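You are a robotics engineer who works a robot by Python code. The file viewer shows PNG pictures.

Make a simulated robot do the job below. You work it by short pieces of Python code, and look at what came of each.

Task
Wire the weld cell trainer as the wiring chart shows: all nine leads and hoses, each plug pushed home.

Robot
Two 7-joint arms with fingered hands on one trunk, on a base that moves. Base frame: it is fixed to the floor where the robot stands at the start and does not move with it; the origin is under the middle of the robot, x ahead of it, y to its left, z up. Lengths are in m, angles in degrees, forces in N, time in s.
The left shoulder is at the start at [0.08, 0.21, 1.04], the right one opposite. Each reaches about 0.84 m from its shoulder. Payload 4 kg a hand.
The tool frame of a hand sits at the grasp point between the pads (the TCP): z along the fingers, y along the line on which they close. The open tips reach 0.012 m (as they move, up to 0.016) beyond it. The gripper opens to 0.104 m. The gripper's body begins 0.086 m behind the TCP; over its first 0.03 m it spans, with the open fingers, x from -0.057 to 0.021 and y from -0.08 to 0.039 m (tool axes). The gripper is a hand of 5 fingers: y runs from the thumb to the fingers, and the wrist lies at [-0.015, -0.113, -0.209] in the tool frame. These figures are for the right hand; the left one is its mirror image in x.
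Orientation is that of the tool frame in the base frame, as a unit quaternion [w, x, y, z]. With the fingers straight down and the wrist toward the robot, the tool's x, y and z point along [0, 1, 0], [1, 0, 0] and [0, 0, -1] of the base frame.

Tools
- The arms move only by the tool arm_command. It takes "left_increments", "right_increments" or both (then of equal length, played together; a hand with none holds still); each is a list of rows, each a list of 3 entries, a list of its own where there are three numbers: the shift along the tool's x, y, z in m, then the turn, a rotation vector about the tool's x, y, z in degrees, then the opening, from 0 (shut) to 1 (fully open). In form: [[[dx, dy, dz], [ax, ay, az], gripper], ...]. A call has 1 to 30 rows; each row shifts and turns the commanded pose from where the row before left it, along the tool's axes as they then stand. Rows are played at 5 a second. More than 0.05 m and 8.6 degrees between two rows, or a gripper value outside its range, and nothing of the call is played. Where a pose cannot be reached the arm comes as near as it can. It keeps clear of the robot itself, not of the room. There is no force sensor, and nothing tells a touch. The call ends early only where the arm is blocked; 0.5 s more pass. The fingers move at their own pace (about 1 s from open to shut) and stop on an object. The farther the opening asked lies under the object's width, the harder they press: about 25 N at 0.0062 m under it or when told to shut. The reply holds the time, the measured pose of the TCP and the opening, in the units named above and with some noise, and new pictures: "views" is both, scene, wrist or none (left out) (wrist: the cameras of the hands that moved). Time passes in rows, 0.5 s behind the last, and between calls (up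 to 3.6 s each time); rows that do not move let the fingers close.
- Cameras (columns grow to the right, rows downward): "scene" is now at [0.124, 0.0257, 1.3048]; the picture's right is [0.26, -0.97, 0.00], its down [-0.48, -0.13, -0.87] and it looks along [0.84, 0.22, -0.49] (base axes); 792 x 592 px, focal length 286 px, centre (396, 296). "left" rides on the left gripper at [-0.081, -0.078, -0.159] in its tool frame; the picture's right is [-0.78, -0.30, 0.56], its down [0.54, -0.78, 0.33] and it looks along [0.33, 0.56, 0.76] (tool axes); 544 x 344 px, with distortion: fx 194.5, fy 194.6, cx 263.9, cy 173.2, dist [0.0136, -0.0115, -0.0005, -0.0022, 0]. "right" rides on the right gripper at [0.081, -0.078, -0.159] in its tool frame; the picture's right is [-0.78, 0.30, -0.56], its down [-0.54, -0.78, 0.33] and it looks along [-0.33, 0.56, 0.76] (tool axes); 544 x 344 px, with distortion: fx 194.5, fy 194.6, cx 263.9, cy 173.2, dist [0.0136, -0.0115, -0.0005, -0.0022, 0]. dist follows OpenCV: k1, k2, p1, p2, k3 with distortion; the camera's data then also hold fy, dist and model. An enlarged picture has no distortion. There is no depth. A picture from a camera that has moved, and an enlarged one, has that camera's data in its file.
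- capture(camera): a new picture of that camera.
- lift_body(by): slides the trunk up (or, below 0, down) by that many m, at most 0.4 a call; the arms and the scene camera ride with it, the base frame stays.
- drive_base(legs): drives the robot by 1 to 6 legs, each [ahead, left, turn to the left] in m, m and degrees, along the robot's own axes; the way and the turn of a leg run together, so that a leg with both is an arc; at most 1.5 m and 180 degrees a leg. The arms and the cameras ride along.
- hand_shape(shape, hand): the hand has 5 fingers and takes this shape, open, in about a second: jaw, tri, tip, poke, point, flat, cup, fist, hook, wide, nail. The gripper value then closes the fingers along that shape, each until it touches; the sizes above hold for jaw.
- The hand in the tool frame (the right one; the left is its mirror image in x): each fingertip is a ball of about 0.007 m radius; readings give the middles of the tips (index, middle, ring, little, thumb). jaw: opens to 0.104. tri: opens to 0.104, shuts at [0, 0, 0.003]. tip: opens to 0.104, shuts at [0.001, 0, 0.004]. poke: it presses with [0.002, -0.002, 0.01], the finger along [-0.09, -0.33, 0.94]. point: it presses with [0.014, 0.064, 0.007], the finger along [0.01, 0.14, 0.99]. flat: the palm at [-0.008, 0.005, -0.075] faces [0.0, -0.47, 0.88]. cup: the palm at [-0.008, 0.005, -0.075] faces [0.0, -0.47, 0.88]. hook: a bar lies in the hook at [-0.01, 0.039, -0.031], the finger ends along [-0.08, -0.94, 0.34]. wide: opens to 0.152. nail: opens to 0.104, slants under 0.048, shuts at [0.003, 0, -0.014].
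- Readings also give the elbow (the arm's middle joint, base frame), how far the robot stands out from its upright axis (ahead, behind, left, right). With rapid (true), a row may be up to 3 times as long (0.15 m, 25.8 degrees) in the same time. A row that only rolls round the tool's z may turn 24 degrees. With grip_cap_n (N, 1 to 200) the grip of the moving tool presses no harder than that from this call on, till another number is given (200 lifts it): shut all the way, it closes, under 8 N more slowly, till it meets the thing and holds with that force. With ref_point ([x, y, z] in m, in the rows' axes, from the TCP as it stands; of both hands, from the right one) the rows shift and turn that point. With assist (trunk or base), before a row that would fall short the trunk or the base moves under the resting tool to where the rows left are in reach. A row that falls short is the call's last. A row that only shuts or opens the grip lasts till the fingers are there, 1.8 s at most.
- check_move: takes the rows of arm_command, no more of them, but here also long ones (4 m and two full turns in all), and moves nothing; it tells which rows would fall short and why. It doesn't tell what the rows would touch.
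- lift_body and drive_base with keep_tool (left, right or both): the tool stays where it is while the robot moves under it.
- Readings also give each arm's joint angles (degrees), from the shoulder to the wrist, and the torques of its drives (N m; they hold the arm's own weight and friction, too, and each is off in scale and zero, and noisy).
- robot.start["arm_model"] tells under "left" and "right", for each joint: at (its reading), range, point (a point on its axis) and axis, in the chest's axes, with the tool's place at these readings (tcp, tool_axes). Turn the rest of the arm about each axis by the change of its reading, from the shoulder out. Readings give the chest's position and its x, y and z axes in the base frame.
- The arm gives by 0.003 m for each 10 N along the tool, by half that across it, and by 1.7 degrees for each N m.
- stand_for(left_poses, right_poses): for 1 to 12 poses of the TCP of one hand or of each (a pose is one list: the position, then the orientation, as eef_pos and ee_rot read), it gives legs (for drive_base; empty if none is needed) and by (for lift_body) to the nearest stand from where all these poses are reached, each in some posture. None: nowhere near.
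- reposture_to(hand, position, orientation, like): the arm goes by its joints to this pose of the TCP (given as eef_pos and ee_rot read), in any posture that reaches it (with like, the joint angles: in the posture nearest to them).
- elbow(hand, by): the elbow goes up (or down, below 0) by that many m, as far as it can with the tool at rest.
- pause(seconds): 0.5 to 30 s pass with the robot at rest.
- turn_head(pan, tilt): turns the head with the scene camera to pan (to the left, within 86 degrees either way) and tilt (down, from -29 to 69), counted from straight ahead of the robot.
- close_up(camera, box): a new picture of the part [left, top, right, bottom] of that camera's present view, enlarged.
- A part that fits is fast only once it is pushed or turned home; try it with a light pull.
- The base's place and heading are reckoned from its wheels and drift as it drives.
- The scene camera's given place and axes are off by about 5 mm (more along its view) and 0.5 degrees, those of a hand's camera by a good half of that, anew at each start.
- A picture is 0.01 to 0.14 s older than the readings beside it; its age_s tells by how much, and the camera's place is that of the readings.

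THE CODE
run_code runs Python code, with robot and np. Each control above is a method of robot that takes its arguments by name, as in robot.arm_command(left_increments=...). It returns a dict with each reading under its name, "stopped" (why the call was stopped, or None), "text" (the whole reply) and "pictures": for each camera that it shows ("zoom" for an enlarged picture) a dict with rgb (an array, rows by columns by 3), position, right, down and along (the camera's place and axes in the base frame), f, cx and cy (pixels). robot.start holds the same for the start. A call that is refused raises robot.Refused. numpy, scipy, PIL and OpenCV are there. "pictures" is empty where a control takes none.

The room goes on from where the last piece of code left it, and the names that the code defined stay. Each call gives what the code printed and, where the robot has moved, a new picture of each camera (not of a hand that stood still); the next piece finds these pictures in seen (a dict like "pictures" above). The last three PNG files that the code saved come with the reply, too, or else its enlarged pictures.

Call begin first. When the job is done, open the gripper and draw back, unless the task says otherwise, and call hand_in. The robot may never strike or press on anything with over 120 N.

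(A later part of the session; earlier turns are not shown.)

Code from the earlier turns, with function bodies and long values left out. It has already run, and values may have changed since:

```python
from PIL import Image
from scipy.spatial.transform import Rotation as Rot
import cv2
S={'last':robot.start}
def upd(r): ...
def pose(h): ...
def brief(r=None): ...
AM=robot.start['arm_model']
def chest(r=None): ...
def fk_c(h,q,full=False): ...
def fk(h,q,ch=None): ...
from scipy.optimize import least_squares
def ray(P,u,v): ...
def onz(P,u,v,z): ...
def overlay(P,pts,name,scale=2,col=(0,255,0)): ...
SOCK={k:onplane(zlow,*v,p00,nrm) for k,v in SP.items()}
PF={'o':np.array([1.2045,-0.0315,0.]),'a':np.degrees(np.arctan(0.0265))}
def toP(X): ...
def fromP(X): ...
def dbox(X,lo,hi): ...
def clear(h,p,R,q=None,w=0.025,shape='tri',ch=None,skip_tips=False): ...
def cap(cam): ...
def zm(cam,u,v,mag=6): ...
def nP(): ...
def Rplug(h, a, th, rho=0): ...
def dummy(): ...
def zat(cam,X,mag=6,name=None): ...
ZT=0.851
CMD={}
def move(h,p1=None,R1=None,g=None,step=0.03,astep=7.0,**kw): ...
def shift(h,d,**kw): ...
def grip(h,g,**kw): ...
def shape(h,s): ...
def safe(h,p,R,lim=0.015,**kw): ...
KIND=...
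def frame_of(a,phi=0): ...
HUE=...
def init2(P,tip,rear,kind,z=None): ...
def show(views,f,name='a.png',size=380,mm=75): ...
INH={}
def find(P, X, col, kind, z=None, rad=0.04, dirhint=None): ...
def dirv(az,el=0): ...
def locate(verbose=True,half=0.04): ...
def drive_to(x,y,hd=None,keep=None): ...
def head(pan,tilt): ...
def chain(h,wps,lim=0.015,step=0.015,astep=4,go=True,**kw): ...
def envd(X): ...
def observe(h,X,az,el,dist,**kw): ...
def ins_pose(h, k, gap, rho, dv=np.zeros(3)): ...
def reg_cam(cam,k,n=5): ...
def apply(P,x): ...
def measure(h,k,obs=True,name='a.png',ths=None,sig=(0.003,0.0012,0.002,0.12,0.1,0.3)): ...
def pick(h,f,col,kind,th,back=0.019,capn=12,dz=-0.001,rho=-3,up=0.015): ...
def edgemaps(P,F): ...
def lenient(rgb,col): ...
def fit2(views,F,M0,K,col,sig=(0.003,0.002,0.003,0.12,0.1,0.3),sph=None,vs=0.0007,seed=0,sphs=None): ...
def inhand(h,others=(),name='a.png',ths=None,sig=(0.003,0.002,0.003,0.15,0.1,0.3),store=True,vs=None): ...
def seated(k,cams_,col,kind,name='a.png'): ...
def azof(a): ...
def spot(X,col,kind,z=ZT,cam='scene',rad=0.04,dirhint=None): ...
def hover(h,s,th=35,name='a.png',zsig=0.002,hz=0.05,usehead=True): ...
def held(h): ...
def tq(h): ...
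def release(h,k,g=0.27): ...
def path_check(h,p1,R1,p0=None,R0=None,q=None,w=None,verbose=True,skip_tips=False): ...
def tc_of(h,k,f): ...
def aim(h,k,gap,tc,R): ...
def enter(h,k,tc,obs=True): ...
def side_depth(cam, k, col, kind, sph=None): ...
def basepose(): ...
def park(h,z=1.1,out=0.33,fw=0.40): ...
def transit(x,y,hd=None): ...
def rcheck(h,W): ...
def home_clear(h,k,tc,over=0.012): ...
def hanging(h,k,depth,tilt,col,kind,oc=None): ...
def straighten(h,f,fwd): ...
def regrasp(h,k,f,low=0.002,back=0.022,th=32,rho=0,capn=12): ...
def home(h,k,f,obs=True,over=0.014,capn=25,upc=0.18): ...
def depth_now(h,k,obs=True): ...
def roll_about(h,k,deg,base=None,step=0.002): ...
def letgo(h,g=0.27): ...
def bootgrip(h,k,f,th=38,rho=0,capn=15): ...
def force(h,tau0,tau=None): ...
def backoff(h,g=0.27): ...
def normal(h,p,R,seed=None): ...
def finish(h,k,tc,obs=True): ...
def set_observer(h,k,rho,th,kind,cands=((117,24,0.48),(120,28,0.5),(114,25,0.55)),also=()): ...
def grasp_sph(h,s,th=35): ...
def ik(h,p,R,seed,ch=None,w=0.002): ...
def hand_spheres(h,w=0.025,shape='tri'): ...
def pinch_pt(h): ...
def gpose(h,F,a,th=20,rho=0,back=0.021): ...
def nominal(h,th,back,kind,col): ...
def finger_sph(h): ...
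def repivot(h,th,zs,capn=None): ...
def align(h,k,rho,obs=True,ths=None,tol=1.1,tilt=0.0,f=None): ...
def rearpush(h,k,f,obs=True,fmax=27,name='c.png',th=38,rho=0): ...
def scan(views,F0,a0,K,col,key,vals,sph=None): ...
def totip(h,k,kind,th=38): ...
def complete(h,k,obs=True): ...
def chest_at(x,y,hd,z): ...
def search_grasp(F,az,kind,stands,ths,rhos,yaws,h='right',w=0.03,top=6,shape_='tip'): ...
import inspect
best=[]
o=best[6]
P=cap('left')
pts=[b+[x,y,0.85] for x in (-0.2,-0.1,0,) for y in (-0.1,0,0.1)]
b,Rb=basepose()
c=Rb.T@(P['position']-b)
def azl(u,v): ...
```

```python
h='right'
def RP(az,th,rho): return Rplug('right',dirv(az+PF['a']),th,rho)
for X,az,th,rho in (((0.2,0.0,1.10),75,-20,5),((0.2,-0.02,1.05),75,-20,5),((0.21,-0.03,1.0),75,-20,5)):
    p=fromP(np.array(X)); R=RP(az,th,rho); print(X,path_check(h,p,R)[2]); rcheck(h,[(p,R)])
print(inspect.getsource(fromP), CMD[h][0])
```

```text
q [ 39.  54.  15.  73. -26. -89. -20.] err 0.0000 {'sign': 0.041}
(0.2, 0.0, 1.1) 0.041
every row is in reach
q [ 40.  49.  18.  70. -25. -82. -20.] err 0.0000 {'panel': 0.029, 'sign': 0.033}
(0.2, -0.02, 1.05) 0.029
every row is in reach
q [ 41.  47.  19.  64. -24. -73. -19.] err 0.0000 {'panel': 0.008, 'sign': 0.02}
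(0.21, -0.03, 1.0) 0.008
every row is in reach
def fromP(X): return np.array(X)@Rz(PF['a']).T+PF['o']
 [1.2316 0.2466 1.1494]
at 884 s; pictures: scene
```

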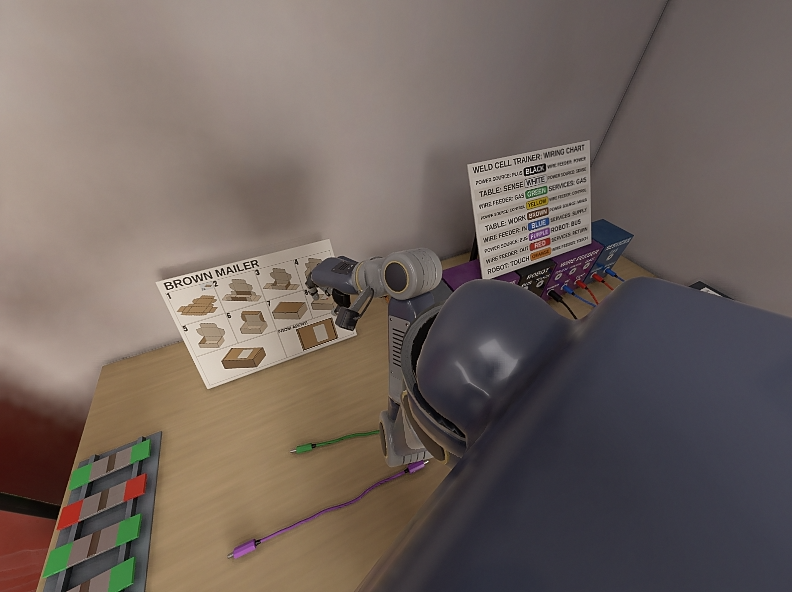

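```python
r=chain(h,[(fromP([0.1,0.08,1.17]),RP(85,-8,5)),(fromP([0.2,-0.01,1.12]),RP(75,-20,5))],lim=0.03,step=0.03,astep=6); brief()
r=safe(h,fromP([0.215,-0.02,1.06]),RP(75,-20,5),lim=0.03); brief()
P=cap('right'); overlay(P,[fromP(x) for x in ([0.245,-0.15,0.86],[0.172,-0.087,0.859],[0.12,0.05,ZT],[0.12,0.05,1.036],[0.345,0,ZT],[0.345,-0.2,ZT],[0.12,-0.2,ZT])],'a.png',scale=3)
```

```text
stopped None; time_s 886.6; robot x, y, heading [0.7146, 0.2852, 34.8]; chest position [0.7145, 0.2868, 1.3179]; head pan, tilt [-58.0, 45.0]; 
left [0.8852, 0.746, 1.1504] [0.089, 0.454, 0.87, 0.169] w 0.0143 tip q [63.8, 17.3, -35.2, 140.6, 30.8, -94.2, -4.3] elb [0.6334, 0.5739, 1.0258]
right [1.4228, -0.0373, 1.117] [0.072, 0.764, 0.619, -0.165] w 0.037 tip q [70.4, 61.2, -36.2, 72.4, 11.9, -94.2, 3.2] elb [1.0974, 0.0022, 1.1566]
stopped None; time_s 888.4; robot x, y, heading [0.7146, 0.2852, 34.8]; chest position [0.7125, 0.2855, 1.3156]; head pan, tilt [-58.0, 45.0]; 
left [0.8848, 0.7461, 1.1505] [0.089, 0.453, 0.871, 0.169] w 0.0143 tip q [63.7, 17.9, -35.1, 140.7, 31.0, -94.6, -3.8] elb [0.6351, 0.5782, 1.0235]
right [1.4383, -0.0429, 1.0634] [0.074, 0.764, 0.619, -0.163] w 0.037 tip q [70.4, 57.2, -38.3, 67.3, 10.3, -85.4, 4.3] elb [1.087, 0.0087, 1.138]
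at 888 s; pictures: scene, right, a.png
```

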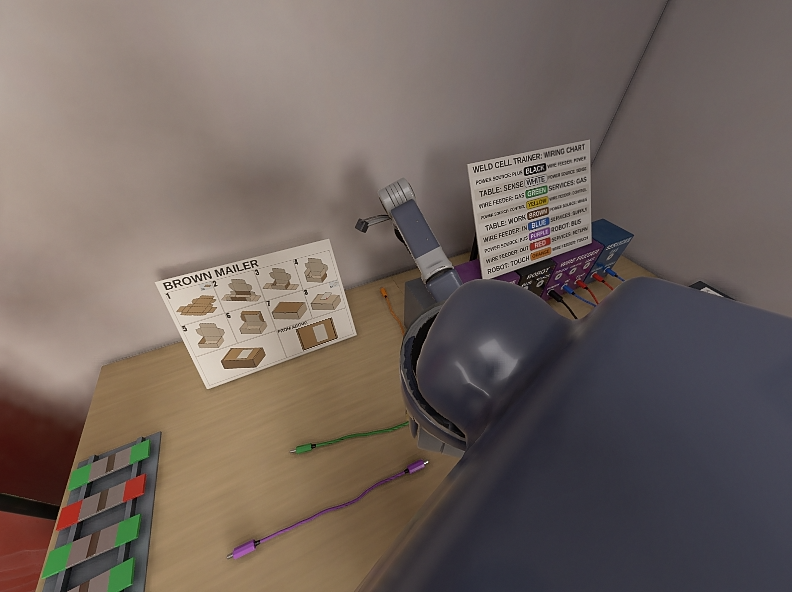

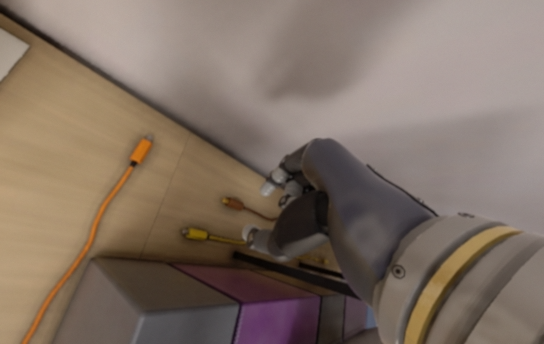

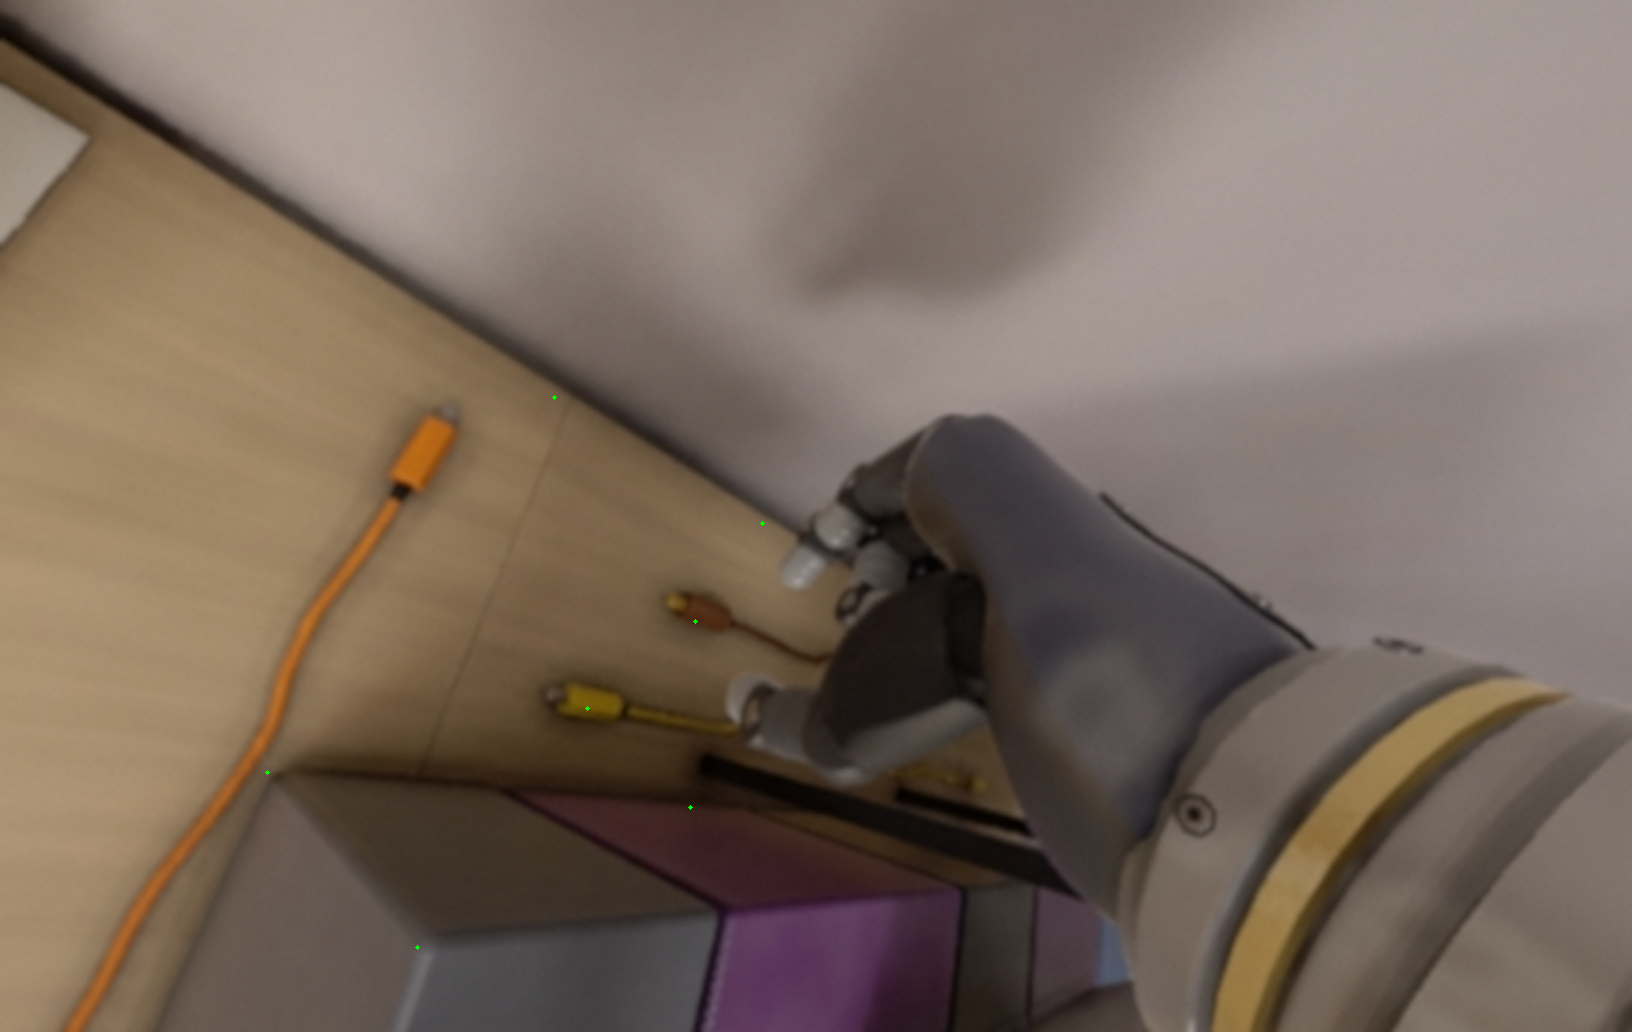

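```python
for nm,(u,v),z in (('corner foot',(277,775),ZT),('corner top',(432,940),1.036),('back foot',(510,790),ZT),('back top',(722,910),1.036),('back top2',(962,890),1.036),('post',(702,765),ZT),('post2',(897,793),ZT),('edge',(570,395),ZT),('edge',(790,530),ZT),('edge',(100,100),ZT),('sign',(88,138),ZT)):
    print(nm,toP(onz(P,u/3,v/3,z)).round(4))
zb=zm('right',233,204,6); zy=zm('right',196,234,6)
Image.fromarray(np.hstack([zb['rgb'],zy['rgb']])).resize((1632,516),Image.LANCZOS).save('a.png'); print(HUE)
```

```text
corner foot [[0.1189 0.0457 0.851 ]]
corner top [[0.1209 0.0468 1.036 ]]
back foot [[ 0.1209 -0.0618  0.851 ]]
back top [[ 0.1219 -0.0512  1.036 ]]
back top2 [[ 0.1212 -0.2566  1.036 ]]
post [[ 0.1486 -0.2027  0.851 ]]
post2 [[ 0.1502 -0.5019  0.851 ]]
edge [[ 0.3517 -0.0092  0.851 ]]
edge [[ 0.3536 -0.2373  0.851 ]]
edge [[0.3526 0.2047 0.851 ]]
sign [[0.3358 0.2004 0.851 ]]
{'red': (2, 9, 140), 'orange': (14, 6, 190), 'yellow': (25, 6, 170), 'green': (62, 16, 90), 'blue': (108, 12, 110), 'purple': (143, 12, 80), 'brown': (9, 6, 130)}
at 888 s; pictures: a.png
```

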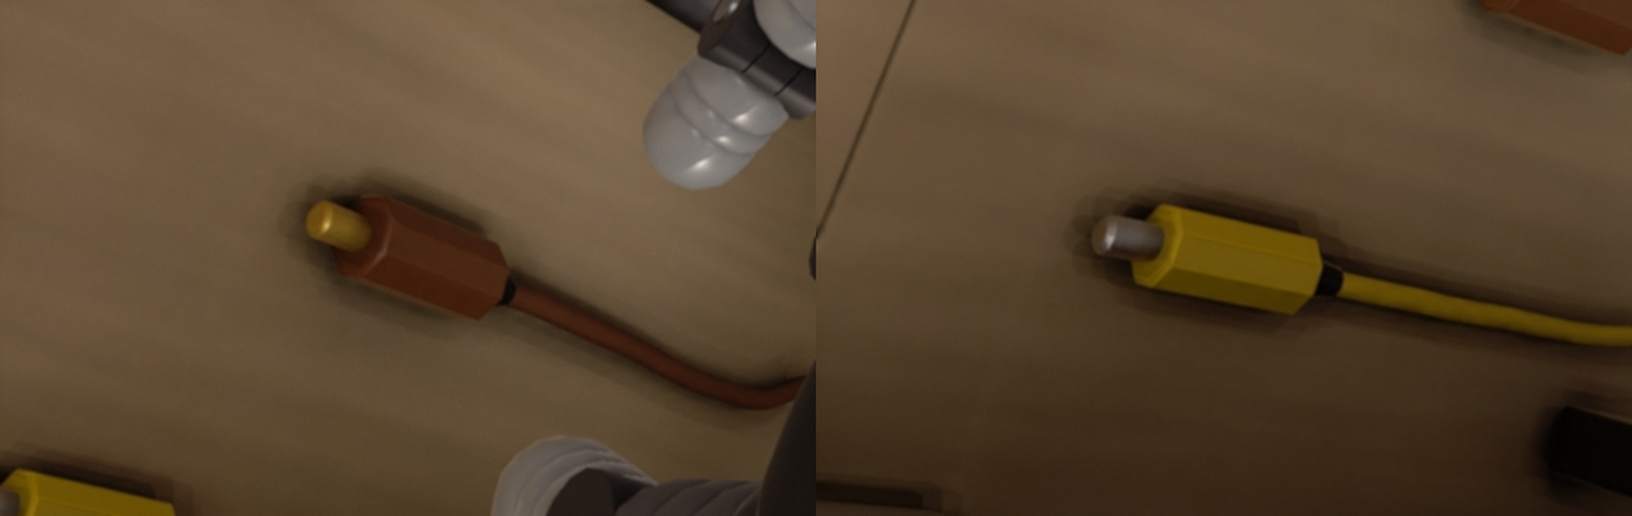

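```python
sc=1584/1632
def hsv_at(Z,u,v): return cv2.cvtColor(Z['rgb'][int(v)-3:int(v)+4,int(u)-3:int(u)+4],cv2.COLOR_RGB2HSV).reshape(-1,3).mean(0).round()
vs_=592/516
print(zb['rgb'].shape)
k_=zb['rgb'].shape[1]/816
for Z,pts in ((zb,[(430,255),(420,225),(440,290),(300,350),(600,450)]),(zy,[(1240-816,255),(1240-816,225),(1230-816,290),(400,400)])):
    print([hsv_at(Z,u*k_,v*k_) for u,v in pts])
Fb,ab=init2(zb,(308*k_,215*k_),(500*k_,285*k_),'pow'); Fy,ay=init2(zy,((1093-816)*k_,233*k_),((1312-816)*k_,276*k_),'sig')
fb=fit2([zb],Fb,frame_of(ab),KIND['pow'],'brown',sig=(0.003,0.003,0.0005,0.04,0.1,0.15)); fy=fit2([zy],Fy,frame_of(ay),KIND['sig'],'yellow',sig=(0.003,0.003,0.0005,0.04,0.1,0.15))
for f in (fb,fy): print(toP(f['F']),azof(f['a'])-PF['a'],f['q'],f['alt'])
show([zb],fb,'a.png'); show([zy],fy,'b.png')
```

```text
(346, 544, 3)
[array([ 10., 187.,  72.]), array([ 10., 193.,  61.]), array([ 10., 206.,  66.]), array([ 16., 114.,  98.]), array([13., 56., 93.])]
[array([ 22., 230., 110.]), array([ 21., 237.,  92.]), array([ 22., 248.,  77.]), array([ 16., 147.,  65.])]
[[ 0.2524 -0.1361  0.8611]] 90.35687184986841 [0.53] [(48.3, 0.0), (48.3, 0.0), (48.2, 0.1)]
[[ 0.1748 -0.0709  0.8591]] 90.19214116311602 [0.74] [(66.8, 0.0), (66.7, 0.0), (66.7, 0.0)]
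at 888 s; pictures: a.png, b.png
```

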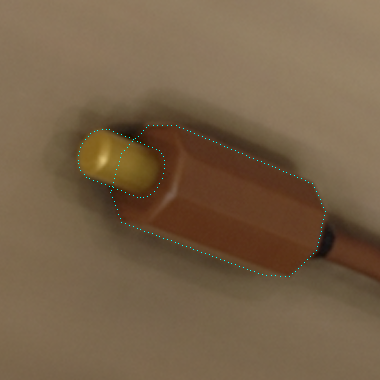

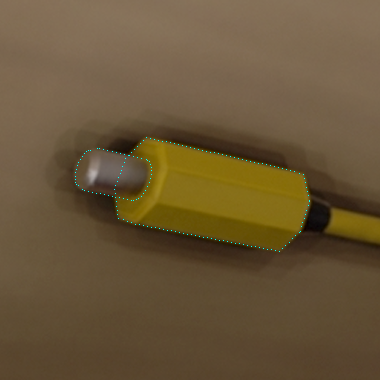

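```python
_envd2=envd
def envd(X):
    D=_envd2(X); Q=toP(X)
    D['panel']=dbox(Q,[0,-0.755,0.8],[0.122,0.048,1.036]); D['wall']=np.minimum(0.352-Q[:,0],Q[:,1]+0.93); D['sign']=dbox(Q,[0.12,0.2,0.8],[0.34,0.62,1.09])
    return D
def ik0(h,p,R,seed,ch=None,w=0.002):
    c,C=ch or chest(); pc=C.T@(np.array(p)-c); Rc=C.T@R
    rg=np.array(AM[h]['range']); seed=np.clip(np.array(seed,float),rg[:,0]+1,rg[:,1]-1)
    def f(q):
        pp,RR=fk_c(h,q); return np.r_[(pp-pc),0.2*Rot.from_matrix(Rc.T@RR).as_rotvec(),w*np.radians(q-seed)]
    s=least_squares(f,seed,bounds=(rg[:,0]+0.5,rg[:,1]-0.5),x_scale=50,max_nfev=40); e=f(s.x)
    return s.x,np.linalg.norm(e[:3]),np.degrees(np.linalg.norm(e[3:6])/0.2)
def srch(f,back,w,ths,rhos,yaws,chs,top=12):
    out=[]; q0=np.array(S['last']['right_joint angles'])
    for th in ths:
        for rho in rhos:
            for yw in yaws:
                R=Rplug('right',dirv(azof(f['a'])+yw),th,rho); p=f['F']-back*f['a']-R@[0,0,0.0035]
                cl=clear('right',p,R,None,w,'tip'); m=min(v for k_,v in cl.items() if k_ not in('table','card')); tb=clear('right',p,R,None,w,'tip',skip_tips=True)['table']
                if m<0.01 or tb<0.008: continue
                for i,ch in enumerate(chs):
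                    q,e,a=ik0('right',p,R,q0,ch)
                    if e>0.001 or q[3]<15 or abs(q[5])>108: continue
                    c2=clear('right',p,R,q,w,'tip',ch); mm=min((v,k_) for k_,v in c2.items() if k_ not in('table','card'))
                    out.append((mm[0],m,tb,th,rho,yw,i,q.round(0),mm[1]))
    for yw in yaws:
        for o in sorted([o for o in out if o[5]==yw],key=lambda o:-o[0])[:top]: print(o)
chs=[chest(),chest_at(0.735,0.33,35,1.316),chest_at(0.735,0.27,35,1.316),chest_at(0.735,0.40,35,1.28)]
print('brown'); srch(fb,0.015,0.036,(-15,-25,-35,-45),(0,5,9),(0,-10,-20,-30),chs,4)
print('yellow'); srch(fy,0.012,0.03,(-25,-35,-45,-50),(0,4),(-10,-20,-30,-40,-50),chs,4)
```

```text
brown
(0.01, 0.015, 0.022, -25, 9, 0, 2, array([ 68.,  59., -35.,  17.,  21., -38., -28.]), 'panel')
(0.003, 0.011, 0.025, -25, 5, -10, 2, array([ 68.,  57., -39.,  21.,  12., -38.,  -8.]), 'panel')
(0.002, 0.023, 0.017, -35, 9, -10, 2, array([ 63.,  59., -45.,  15.,   3., -39.,  -0.]), 'panel')
(-0.015, 0.013, 0.024, -35, 0, -20, 2, array([ 63.,  56., -50.,  19.,  -9., -41.,  24.]), 'panel')
(0.005, 0.014, 0.032, -15, 0, -30, 2, array([ 67.,  57., -38.,  19.,   6., -40.,  19.]), 'panel')
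yellow
(0.011, 0.011, 0.011, -50, 4, -30, 1, array([ 66.,  48., -58.,  32., -19., -64.,  32.]), 'panel')
(0.011, 0.011, 0.011, -50, 4, -30, 3, array([ 73.,  53., -56.,  31., -17., -59.,  24.]), 'panel')
(0.008, 0.011, 0.011, -50, 4, -30, 0, array([ 57.,  51., -58.,  26., -17., -67.,  36.]), 'panel')
(-0.003, 0.011, 0.011, -50, 4, -30, 2, array([ 62.,  46., -58.,  37., -20., -72.,  35.]), 'panel')
(0.029, 0.029, 0.014, -50, 0, -40, 3, array([ 64.,  58., -58.,  16., -16., -61.,  37.]), 'panel')
(0.024, 0.029, 0.014, -50, 0, -40, 1, array([ 57.,  54., -58.,  17., -16., -66.,  45.]), 'panel')
(0.018, 0.021, 0.017, -45, 0, -40, 3, array([ 68.,  56., -54.,  24., -15., -61.,  35.]), 'panel')
(0.015, 0.028, 0.014, -45, 4, -40, 3, array([ 66.,  59., -53.,  18., -11., -61.,  30.]), 'panel')
(0.006, 0.021, 0.022, -35, 0, -50, 3, array([ 67.,  60., -49.,  19.,  -9., -62.,  40.]), 'panel')
(0.003, 0.027, 0.019, -35, 4, -50, 1, array([ 61.,  56., -49.,  19.,  -8., -66.,  43.]), 'panel')
(0.0, 0.021, 0.022, -35, 0, -50, 1, array([ 63.,  54., -50.,  24., -12., -67.,  47.]), 'panel')
(-0.001, 0.021, 0.022, -35, 0, -50, 0, array([ 54.,  57., -51.,  17.,  -9., -68.,  51.]), 'panel')
at 888 s; pictures: none, as the robot has not moved
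```

```python
def srch(f,back,w,ths,rhos,yaws,sts,top=12,seeds=None):
    out=[]; seeds=seeds or [np.array(S['last']['right_joint angles'])]
    for th in ths:
        for rho in rhos:
            for yw in yaws:
                R=Rplug('right',dirv(azof(f['a'])+yw),th,rho); p=f['F']-back*f['a']-R@[0,0,0.0035]
                cl=clear('right',p,R,None,w,'tip'); m=min(v for k_,v in cl.items() if k_ not in('table','card')); tb=clear('right',p,R,None,w,'tip',skip_tips=True)['table']
                if m<0.01 or tb<0.008: continue
                for st in sts:
                  for q0 in seeds:
                    ch=chest_at(*st); q,e,a=ik0('right',p,R,q0,ch)
                    if e>0.001 or q[3]<18 or abs(q[5])>108: continue
                    c2=clear('right',p,R,q,w,'tip',ch); mm=min((v,k_) for k_,v in c2.items() if k_ not in('table','card'))
                    out.append((mm[0],m,tb,th,rho,yw,st,q.round(0),mm[1]))
    for yw in yaws:
        for o in sorted([o for o in out if o[5]==yw],key=lambda o:-o[0])[:top]: print(o)
sts=[(0.762,y,35,z) for y in (0.27,0.33,0.39) for z in (1.27,1.316,1.36)]
seeds=[np.array([70,57,-38,67,10,-85,4.]),np.array([40,65,15,50,-30,-60,-10.])]
print('brown'); srch(fb,0.015,0.036,(-15,-25,-35,-42),(0,5,9),(0,-10,-20,-30),sts,5,seeds)
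print('yellow'); srch(fy,0.012,0.03,(-35,-45,-50),(0,4),(-20,-30,-35,-40),sts,4,seeds)
```

```text
brown
(0.017, 0.023, 0.025, -15, 9, 0, (0.762, 0.27, 35, 1.316), array([ 61.,  56.,  24.,  23., -10., -48., -49.]), 'panel')
(0.016, 0.023, 0.025, -15, 9, 0, (0.762, 0.27, 35, 1.316), array([ 73.,  56., -30.,  23.,  28., -46., -36.]), 'panel')
(0.013, 0.015, 0.022, -25, 9, 0, (0.762, 0.27, 35, 1.36), array([ 70.,  53., -37.,  19.,  20., -34., -28.]), 'panel')
(0.013, 0.015, 0.022, -25, 9, 0, (0.762, 0.27, 35, 1.36), array([ 60.,  52.,  18.,  19., -17., -34., -43.]), 'panel')
(0.006, 0.023, 0.025, -15, 9, 0, (0.762, 0.27, 35, 1.27), array([ 76.,  56., -31.,  34.,  27., -55., -33.]), 'panel')
(0.019, 0.029, 0.025, -15, 9, -10, (0.762, 0.27, 35, 1.316), array([ 60.,  56.,  23.,  23., -17., -46., -33.]), 'panel')
(0.018, 0.029, 0.025, -15, 9, -10, (0.762, 0.27, 35, 1.316), array([ 72.,  56., -32.,  23.,  22., -46., -20.]), 'panel')
(0.009, 0.027, 0.022, -25, 9, -10, (0.762, 0.27, 35, 1.316), array([ 71.,  53., -40.,  29.,  12., -46., -10.]), 'panel')
(0.009, 0.027, 0.022, -25, 9, -10, (0.762, 0.27, 35, 1.316), array([ 57.,  51.,  17.,  29., -25., -44., -27.]), 'panel')
(0.008, 0.014, 0.028, -15, 5, -10, (0.762, 0.27, 35, 1.316), array([ 75.,  52., -34.,  30.,  22., -44., -19.]), 'panel')
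(0.023, 0.036, 0.025, -15, 9, -20, (0.762, 0.27, 35, 1.316), array([ 59.,  57.,  21.,  21., -25., -46., -17.]), 'panel')
(0.022, 0.036, 0.025, -15, 9, -20, (0.762, 0.27, 35, 1.316), array([ 70.,  58., -34.,  21.,  16., -47.,  -5.]), 'panel')
(0.017, 0.033, 0.022, -25, 9, -20, (0.762, 0.27, 35, 1.316), array([ 68.,  56., -40.,  23.,   6., -48.,   4.]), 'panel')
(0.013, 0.033, 0.022, -25, 9, -20, (0.762, 0.27, 35, 1.316), array([ 56.,  54.,  15.,  23., -34., -45.,  -9.]), 'panel')
(0.01, 0.022, 0.028, -15, 5, -20, (0.762, 0.27, 35, 1.316), array([ 73.,  53., -35.,  29.,  14., -46.,  -2.]), 'panel')
(0.015, 0.033, 0.028, -15, 5, -30, (0.762, 0.27, 35, 1.316), array([ 70.,  55., -36.,  26.,   8., -48.,  13.]), 'panel')
(0.014, 0.033, 0.028, -15, 5, -30, (0.762, 0.27, 35, 1.316), array([ 57.,  53.,  20.,  26., -31., -46.,  -1.]), 'panel')
(0.014, 0.033, 0.028, -15, 5, -30, (0.762, 0.33, 35, 1.27), array([ 72.,  63., -33.,  18.,  13., -47.,   3.]), 'panel')
(0.013, 0.033, 0.025, -25, 5, -30, (0.762, 0.27, 35, 1.316), array([ 66.,  56., -42.,  22.,  -0., -49.,  20.]), 'panel')
(0.012, 0.033, 0.028, -15, 5, -30, (0.762, 0.33, 35, 1.27), array([ 64.,  63.,  19.,  18., -29., -46.,  -8.]), 'panel')
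yellow
(0.011, 0.011, 0.011, -50, 4, -30, (0.762, 0.27, 35, 1.27), array([ 39.,  32.,   8.,  57., -58., -68.,  10.]), 'panel')
(0.011, 0.011, 0.011, -50, 4, -30, (0.762, 0.27, 35, 1.316), array([ 41.,  32.,   5.,  47., -61., -63.,  19.]), 'panel')
(0.011, 0.011, 0.011, -50, 4, -30, (0.762, 0.27, 35, 1.36), array([ 44.,  34.,   1.,  35., -63., -60.,  29.]), 'panel')
(0.011, 0.011, 0.011, -50, 4, -30, (0.762, 0.33, 35, 1.27), array([ 47.,  34.,   9.,  53., -58., -61.,   6.]), 'panel')
(0.023, 0.023, 0.011, -50, 4, -35, (0.762, 0.27, 35, 1.27), array([ 40.,  35.,   7.,  52., -60., -71.,  15.]), 'panel')
(0.023, 0.023, 0.011, -50, 4, -35, (0.762, 0.33, 35, 1.27), array([ 47.,  38.,   7.,  47., -59., -65.,  12.]), 'panel')
(0.023, 0.023, 0.011, -50, 4, -35, (0.762, 0.33, 35, 1.316), array([ 50.,  39.,   3.,  37., -61., -60.,  21.]), 'panel')
(0.023, 0.023, 0.011, -50, 4, -35, (0.762, 0.33, 35, 1.36), array([ 52.,  43.,  -4.,  22., -62., -56.,  34.]), 'panel')
(0.029, 0.029, 0.014, -50, 0, -40, (0.762, 0.27, 35, 1.27), array([ 40.,  36.,   5.,  48., -62., -74.,  24.]), 'panel')
(0.029, 0.029, 0.014, -50, 0, -40, (0.762, 0.39, 35, 1.316), array([ 68.,  52., -58.,  22., -20., -62.,  41.]), 'panel')
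(0.029, 0.029, 0.011, -50, 4, -40, (0.762, 0.33, 35, 1.316), array([ 50.,  43.,   0.,  30., -61., -64.,  27.]), 'panel')
(0.028, 0.029, 0.014, -50, 0, -40, (0.762, 0.27, 35, 1.316), array([ 42.,  38.,   1.,  37., -63., -70.,  33.]), 'panel')
at 888 s; pictures: none, as the robot has not moved
```

```python
r=head(0,69); P=cap('scene'); b,Rb=basepose()
pts=[fromP([-0.44,y,ZT]) for y in np.arange(0.0,0.9,0.1)]+[b+Rb@[-0.065,y,ZT] for y in (-0.07,0.07)]
overlay(P,pts,'a.png',scale=2); print(toP(b+Rb@[-0.065,-0.07,ZT]))
```

```text
[[-0.5143  0.2402  0.851 ]]
at 890 s; pictures: scene, a.png
```

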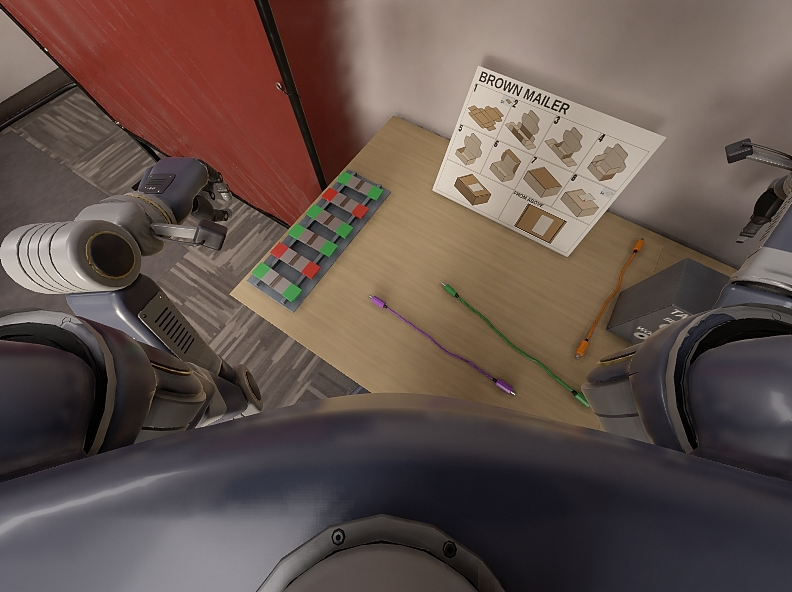

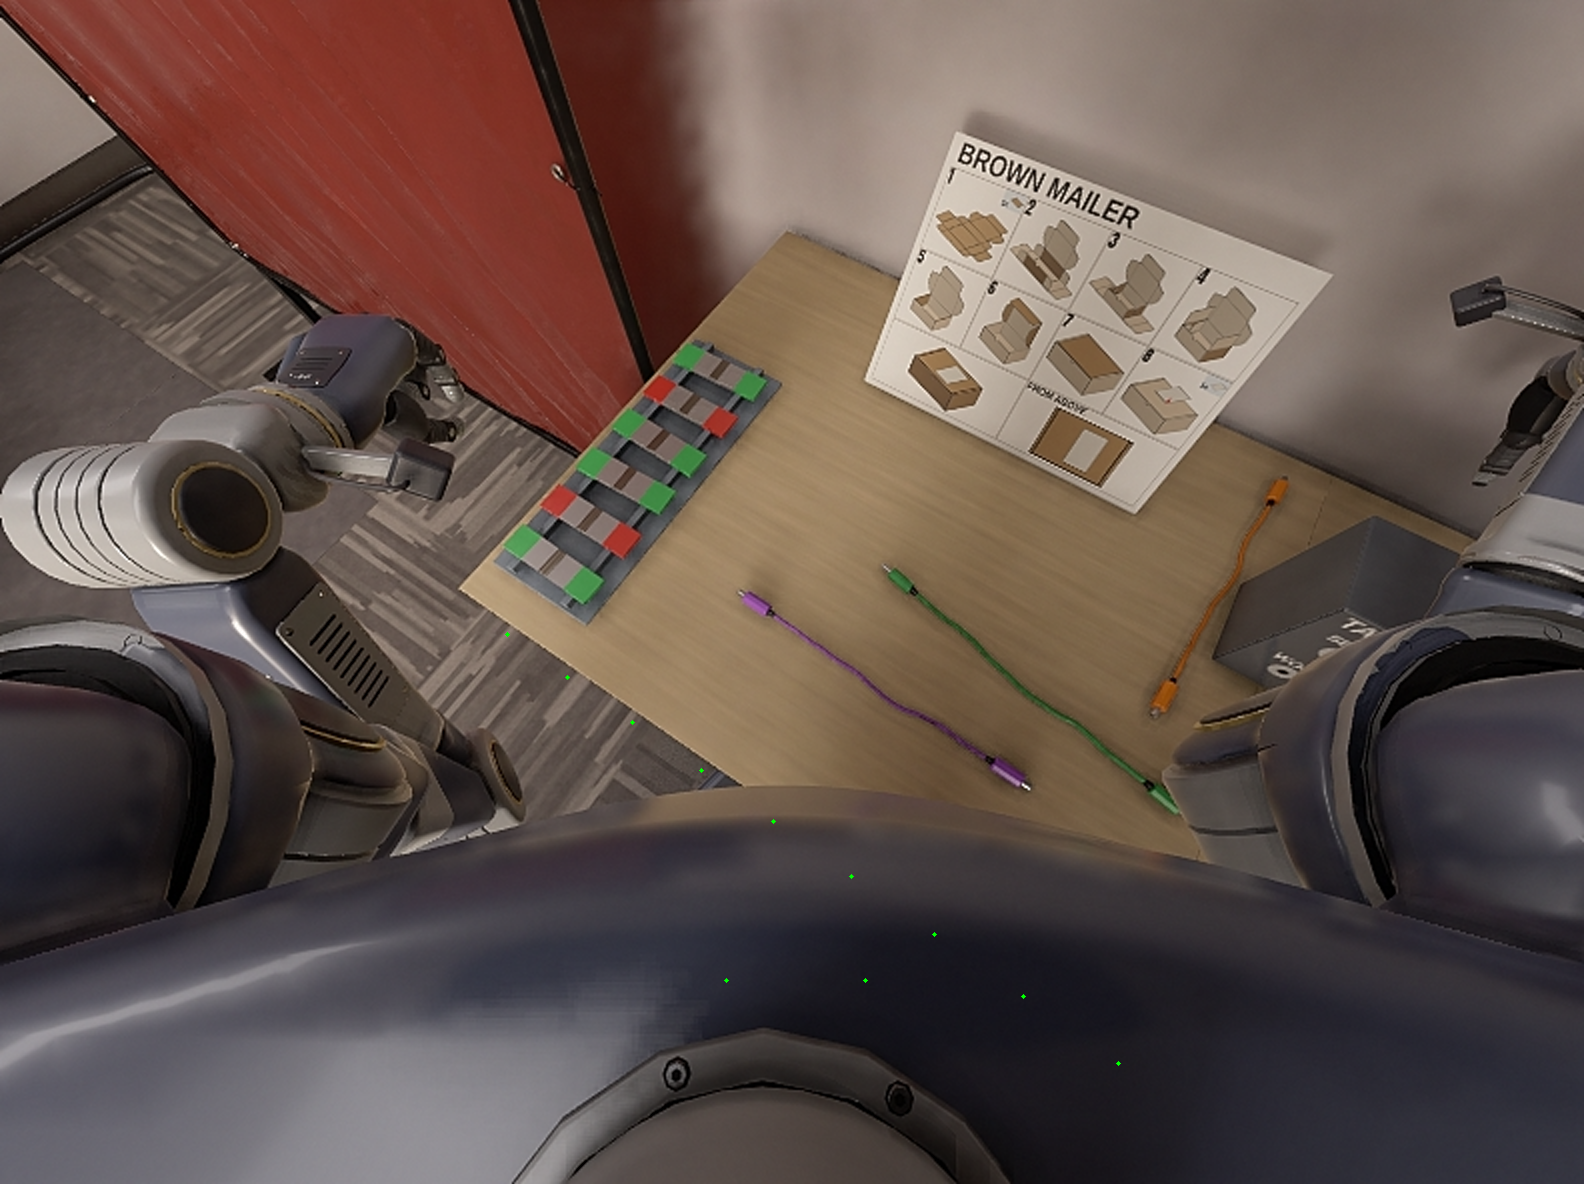

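```python
r=drive_to(0.768,0.27,keep='right'); r=head(-58,42); locate(); brief()
b,Rb=basepose(); print(toP(b+Rb@[-0.065,-0.07,ZT]))
def refit(f,col,kind,name='a.png'):
    z=zat('right',f['F']-0.012*f['a'],6); F,a,sc=find(z,f['F'],col,kind,z=ZT,rad=0.02,dirhint=f['a'])
    g=fit2([z],F,frame_of(a),KIND[kind],col,sig=(0.003,0.003,0.0005,0.04,0.1,0.15),sph=finger_sph('right')); print(col,toP(g['F']),round(azof(g['a'])-PF['a'],1),g['q'],g['alt']); show([z],g,name); return g
HUE['yellow']=(23,5,190); HUE['brown']=(9,4.5,150)
fb=refit(fb,'brown','pow'); fy=refit(fy,'yellow','sig','b.png')
```

```text
base [0.7629, 0.2731, 34.8]
located 4 shift [-0.1 -0.3] -0.04 dz -0.1 res 0.3 {'o': array([ 1.2233, -0.032 ,  0.    ]), 'a': np.float64(1.9249923999429717)}
stopped None; time_s 893.6; robot x, y, heading [0.7629, 0.2731, 34.8]; chest position [0.7666, 0.2703, 1.316]; head pan, tilt [-58.0, 42.1]; 
left [0.9396, 0.7299, 1.1509] [0.089, 0.453, 0.871, 0.169] w 0.0143 tip q [63.8, 17.5, -35.2, 140.6, 30.8, -94.3, -4.1] elb [0.686, 0.5599, 1.0229]
right [1.4369, -0.0438, 1.0623] [0.075, 0.765, 0.619, -0.162] w 0.037 tip q [76.1, 49.5, -40.7, 83.4, 8.6, -92.3, 5.0] elb [1.108, -0.0072, 1.1117]
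[[-0.4665  0.2263  0.851 ]]
brown [[ 0.2515 -0.1351  0.8612]] 90.5 [0.51] [(48.5, 0.0), (48.5, 0.0), (48.5, 0.1)]
yellow [[ 0.1743 -0.0703  0.859 ]] 90.1 [0.75] [(68.0, 0.0), (67.8, 0.1), (67.7, 0.1)]
at 894 s; pictures: scene, left, a.png, b.png
```

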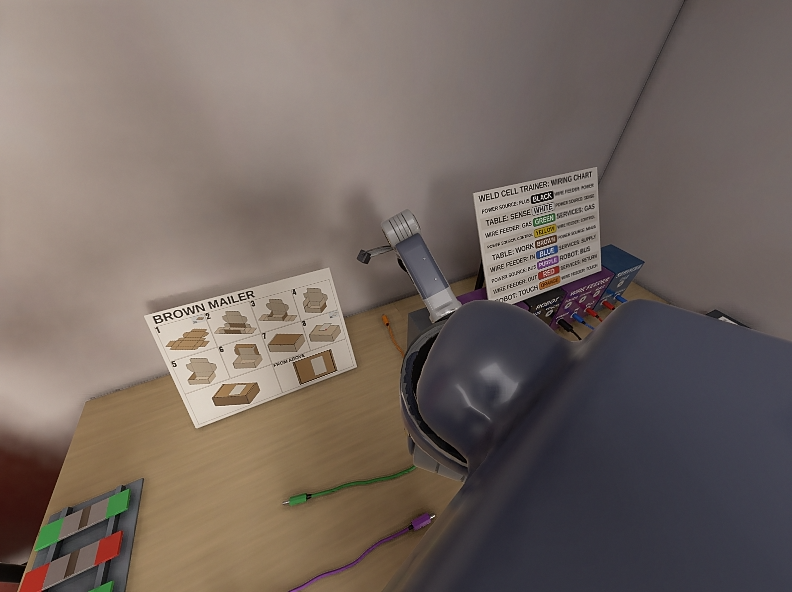

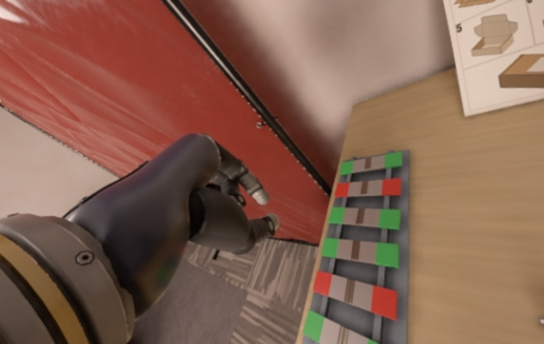

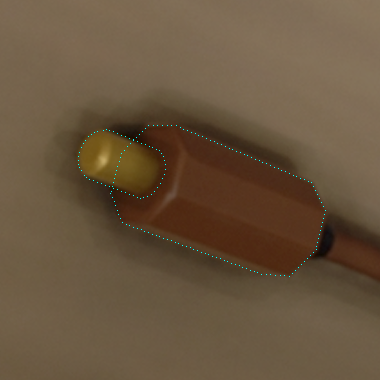

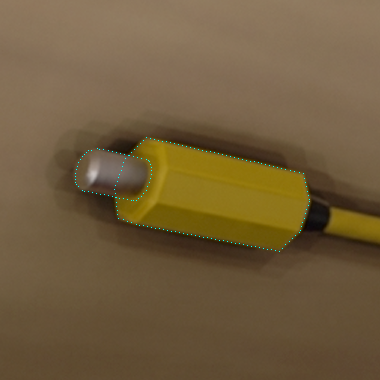

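```python
P=cap('right'); Xo=onz(P,142,150,ZT+0.008); z=zat('right',Xo,5)
print([hsv_at(z,272+du,173+dv) for du,dv in ((0,0),(8,8),(-8,-8),(100,0))])
F,a,sc=find(z,Xo,'orange','sig',z=ZT,rad=0.03,dirhint=nP())
fo=fit2([z],F,frame_of(a),KIND['sig'],'orange',sig=(0.003,0.003,0.0005,0.04,0.1,0.15)); print(toP(fo['F']),azof(fo['a'])-PF['a'],fo['q'],fo['alt']); show([z],fo,'a.png')
Ps=cap('scene'); print('sign foot',toP(onz(Ps,357,367,ZT)),toP(onz(Ps,196,428,ZT)))
for u,v in ((330,268),(144,315)):
    print([toP(onz(Ps,u,v,zz)).round(3) for zz in (1.06,1.08,1.10)])
for k in ('WF_TOUCH','S_GAS','T_SENSE'):
  for th in (6,9,12,15):
    p,R=gpose('right',SOCK[k]-nP()*0.003,nP(),th,0,0.022); print(k,th,{a:b for a,b in clear('right',p,R,None,0.016,'tri').items() if b<0.04})
```

```text
[array([ 14., 229., 152.]), array([ 14., 233., 150.]), array([ 14., 231., 158.]), array([ 16., 105., 114.])]
[[0.292  0.0493 0.8585]] -5.404182030668002 [0.57] [(54.6, 0.0), (54.6, 0.0), (54.6, 0.1)]
sign foot [[0.1443 0.1983 0.851 ]] [[0.1454 0.6196 0.851 ]]
[array([[0.365, 0.186, 1.06 ]]), array([[0.337, 0.19 , 1.08 ]]), array([[0.309, 0.194, 1.1  ]])]
[array([[0.37 , 0.657, 1.06 ]]), array([[0.342, 0.643, 1.08 ]]), array([[0.314, 0.628, 1.1  ]])]
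WF_TOUCH 6 {'panel': 0.009, 'chart': 0.016}
WF_TOUCH 9 {'panel': 0.009, 'chart': 0.026}
WF_TOUCH 12 {'panel': 0.009, 'chart': 0.036}
WF_TOUCH 15 {'panel': 0.009}
S_GAS 6 {'panel': 0.009, 'chart': 0.02}
S_GAS 9 {'panel': 0.009, 'chart': 0.029}
S_GAS 12 {'panel': 0.009, 'chart': 0.039}
S_GAS 15 {'panel': 0.009}
T_SENSE 6 {'panel': 0.009}
T_SENSE 9 {'panel': 0.009}
T_SENSE 12 {'panel': 0.009}
T_SENSE 15 {'panel': 0.009}
at 894 s; pictures: a.png
```

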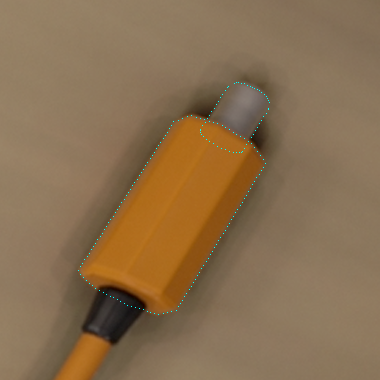

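```python
_envd3=envd
def envd(X):
    D=_envd3(X); Q=toP(X); c=np.array([0.144,0,ZT]); u=np.array([0.151,0,0.26]); L=np.linalg.norm(u); u/=L; n=np.array([u[2],0,-u[0]])
    D['sign']=np.minimum(dbox(np.c_[(Q-c)@u,Q[:,1],(Q-c)@n],[0,0.195,0],[L+0.005,0.625,0.15]),dbox(Q,[0.14,0.195,0.8],[0.34,0.625,ZT+0.01]))
    return D
q0=np.array(S['last']['right_joint angles'])
for th in (10,12):
  for yw in (0,8,15,22):
    R=Rplug(h,dirv(azof(fo['a'])+yw),th,-2); p=fo['F']-0.022*fo['a']-R@[0,0,0.0035]; q,e,a=ik0(h,p,R,q0)
    print(th,yw,q.round(0),round(e,4),{a:b for a,b in clear(h,p,R,q,0.03,'tri').items() if b<0.05}, fk(h,q)[2][3].round(3))
```

```text
10 0 [ 46.  48. -38.  36. -13. -82. 114.] 0.0001 {'table': -0.0, 'wall': -0.008, 'sign': -0.011} [1.156 0.088 1.102]
10 8 [ 50.  44. -38.  44. -15. -80. 106.] 0.0 {'table': -0.0, 'panel': 0.047, 'wall': 0.004, 'sign': 0.005} [1.138 0.08  1.088]
10 15 [ 53.  41. -39.  49. -16. -76. 100.] 0.0 {'table': -0.0, 'panel': 0.04, 'wall': 0.016, 'sign': 0.017} [1.123 0.074 1.078]
10 22 [ 56.  38. -39.  53. -16. -72.  92.] 0.0 {'table': -0.0, 'panel': 0.034, 'wall': 0.028, 'sign': 0.013} [1.109 0.07  1.07 ]
12 0 [ 47.  46. -38.  39. -14. -82. 115.] 0.0 {'table': -0.001, 'wall': -0.002, 'sign': -0.007} [1.149 0.086 1.096]
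12 8 [ 51.  42. -38.  46. -16. -79. 107.] 0.0 {'table': -0.001, 'panel': 0.046, 'wall': 0.011, 'sign': 0.01} [1.131 0.079 1.083]
12 15 [ 54.  39. -38.  51. -17. -75. 100.] 0.0 {'table': -0.001, 'panel': 0.038, 'wall': 0.022, 'sign': 0.018} [1.116 0.073 1.073]
12 22 [ 56.  37. -38.  55. -17. -71.  93.] 0.0 {'table': -0.001, 'panel': 0.033, 'wall': 0.034, 'sign': 0.015} [1.102 0.069 1.066]
at 894 s; pictures: none, as the robot has not moved
```

```python
def nowclear(h,lim=0.05):
    p,R=pose(h); c=clear(h,p,R,np.array(S['last'][h+'_joint angles']),max(0.015,S['last'][h+'_grip_width']),S['last'][h+'_shape']); print('now',toP(p).round(3),'q',np.round(S['last'][h+'_joint angles']),{a:b for a,b in c.items() if b<lim}); return c
r=shift(h,[0,0.02,0.06]); r=shape(h,'tri'); r=grip(h,0.3)
Rg=Rplug(h,dirv(azof(fo['a'])+15),12,-2); pg=fo['F']-0.022*fo['a']-Rg@[0,0,0.0035]
W=[(fromP([0.2,0.03,1.12]),RP(45,0,0)),(pg+[-0.04,-0.01,0.2],Rg)]
chain(h,W,go=False); rcheck(h,W)
r=chain(h,W,lim=0.02,step=0.03,astep=7); nowclear(h)
W=[(pg+[-0.025,-0.005,0.07],Rg)]; chain(h,W,go=False); r=chain(h,W,lim=0.015,step=0.02); nowclear(h); dummy()
```

```text
q [  50.   46.   -6.   93.  -16. -106.   25.] err 0.0000 {'panel': 0.059}
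q [ 33.  41.   7.  83. -39. -98.  64.] err 0.0000 {}
every row is in reach
now [[0.231 0.045 1.063]] q [  57.   44.  -30.   83.  -17. -105.   78.] {}
q [ 41.  33.  -7.  69. -32. -83.  82.] err 0.0000 {'panel': 0.047, 'wall': 0.047, 'sign': 0.025}
now [[0.245 0.045 0.931]] q [ 56.  36. -32.  69. -20. -86.  89.] {'panel': 0.047, 'wall': 0.046, 'sign': 0.026}
at 903 s; pictures: scene, right, x.png
```

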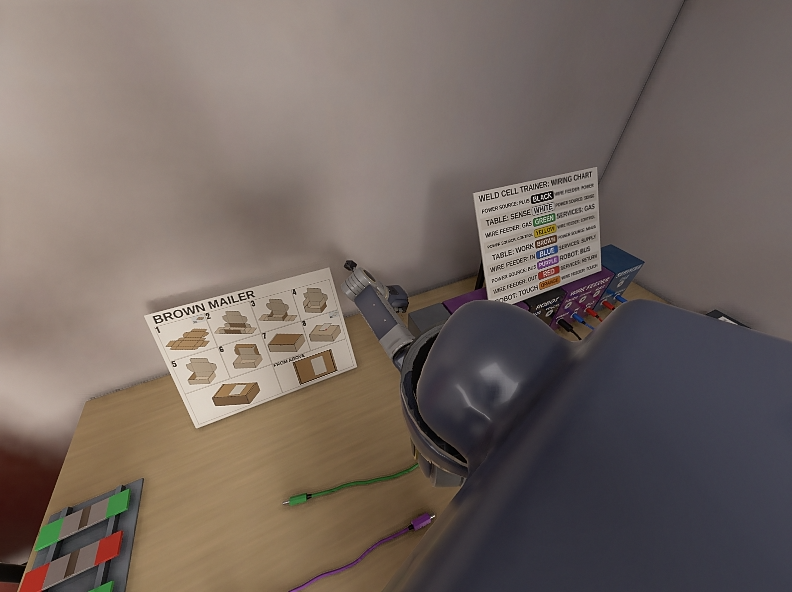

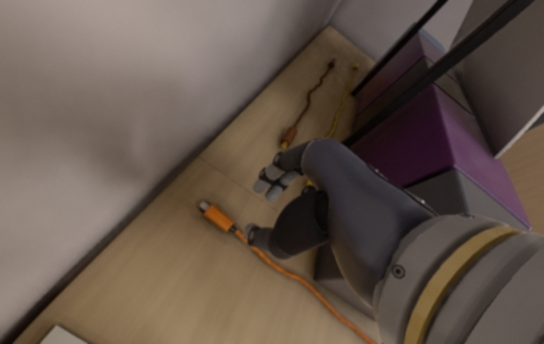

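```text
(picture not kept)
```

```python
print(toP(onz(cap('right'),356,67,ZT+0.008)),toP(onz(cap('right'),333,62,ZT+0.01)))
fo=refit(fo,'orange','sig')
Rg=Rplug(h,dirv(azof(fo['a'])+13),12,-2); pg=fo['F']-0.022*fo['a']-Rg@[0,0,0.0035]; pg[2]=ZT+0.008-(Rg@[0,0,0.0035])[2]
r=safe(h,pg+[0,0,0.03],Rg,lim=0.012,step=0.02); r=move(h,pg+[0,0,0.008],step=0.008); r=move(h,pg+[0,0,0.0003],step=0.0035,learn=False); print('at grasp',((pose(h)[0]-pg)*1000).round(1)); nowclear(h)
r=grip(h,0,grip_cap_n=10); r=upd(robot.pause(seconds=0.6)); nominal(h,12,0.022,'sig','orange'); print(r[h+'_grip_width'],r[h+'_fingertips'])
r=shift(h,[-0.004,0,0.02],step=0.005); f=inhand(h,name='b.png',ths=[12,25])
```

```text
[[ 0.1726 -0.6982  0.859 ]] [[ 0.2546 -0.5935  0.861 ]]
orange [[0.2919 0.0476 0.8582]] -7.5 [0.74] [(68.5, 0.0), (68.5, 0.2), (68.5, 0.3)]
at grasp [1.2 1.1 0.3]
now [[0.271 0.052 0.863]] q [ 49.  40. -30.  48. -22. -76. 102.] {'table': -0.0, 'panel': 0.049, 'wall': 0.015, 'sign': 0.015}
0.0144 [[0.0096, 0.0132, 0.0041], [-0.0089, 0.0117, 0.0037], [-0.0263, -0.0073, -0.0548], [-0.0358, -0.0078, -0.0617], [0.0007, -0.0169, 0.0025]]
in hand theta 17.4 yaw 5.9 vs pinch (fwd,side,up) [20.8 -0.3 -3.7] tip moved [-4.1  1.1  5.9] [0.61] [(47.9, 0.0), (47.8, 0.2), (47.8, 0.3)]
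at 910 s; pictures: scene, right, a.png, b.png
```

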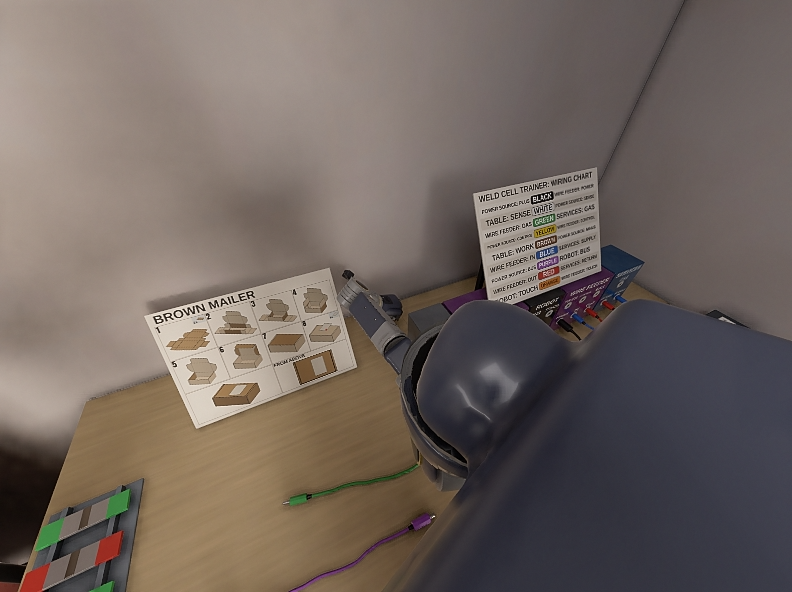

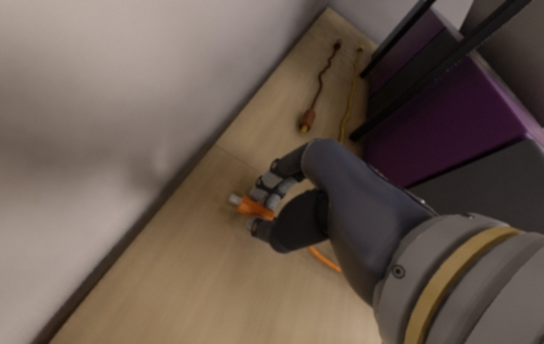

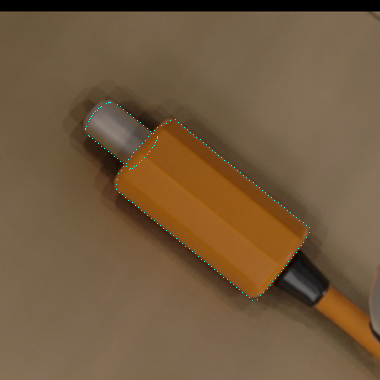

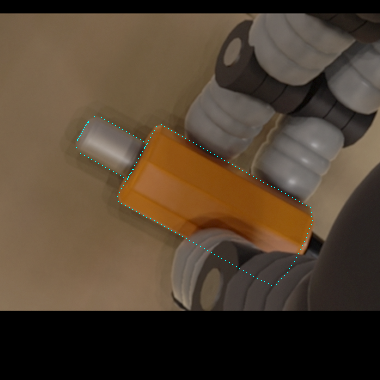

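```python
INH[h]=(pinch_pt(h)+0.021*INH[h][1][:,0]+[0,0,0.001],INH[h][1]); nominal(h,13,0.021,'sig','orange')
def RL(az,el,th=12): return Rplug('right',dirv(az,el),th,0)
W=[(fromP([0.255,0.055,0.93]),RL(12,12)),(fromP([0.235,0.065,1.01]),RL(22,32)),(fromP([0.215,0.075,1.08]),RL(30,45))]
chain(h,W,go=False); rcheck(h,W)
r=chain(h,W,lim=0.012,step=0.015,astep=4); held(h); nowclear(h); r=head(-50,30)
f=inhand(h,['scene'],name='a.png',ths=[12,20],store=False)
```

```text
q [ 49.  27. -16.  75. -27. -74.  90.] err 0.0000 {'table': 0.042, 'panel': 0.039, 'wall': 0.047, 'sign': 0.024}
q [ 42.  14.   3.  98. -15. -58.  74.] err 0.0000 {'panel': 0.012}
q [ 41.  10.  13. 110.   6. -55.  60.] err 0.0000 {'panel': 0.027}
every row is in reach
now [[0.215 0.074 1.082]] q [ 78.  11. -28. 110.   7. -55.  68.] {'panel': 0.038}
in hand theta 12.7 yaw 4.2 vs pinch (fwd,side,up) [22.9 -0.7 -7.3] tip moved [0.  0.  7.5] [0.66, 0.7] [(92.3, 0.0), (91.9, 0.2), (91.8, 0.3)]
at 915 s; pictures: scene, right, a.png
```

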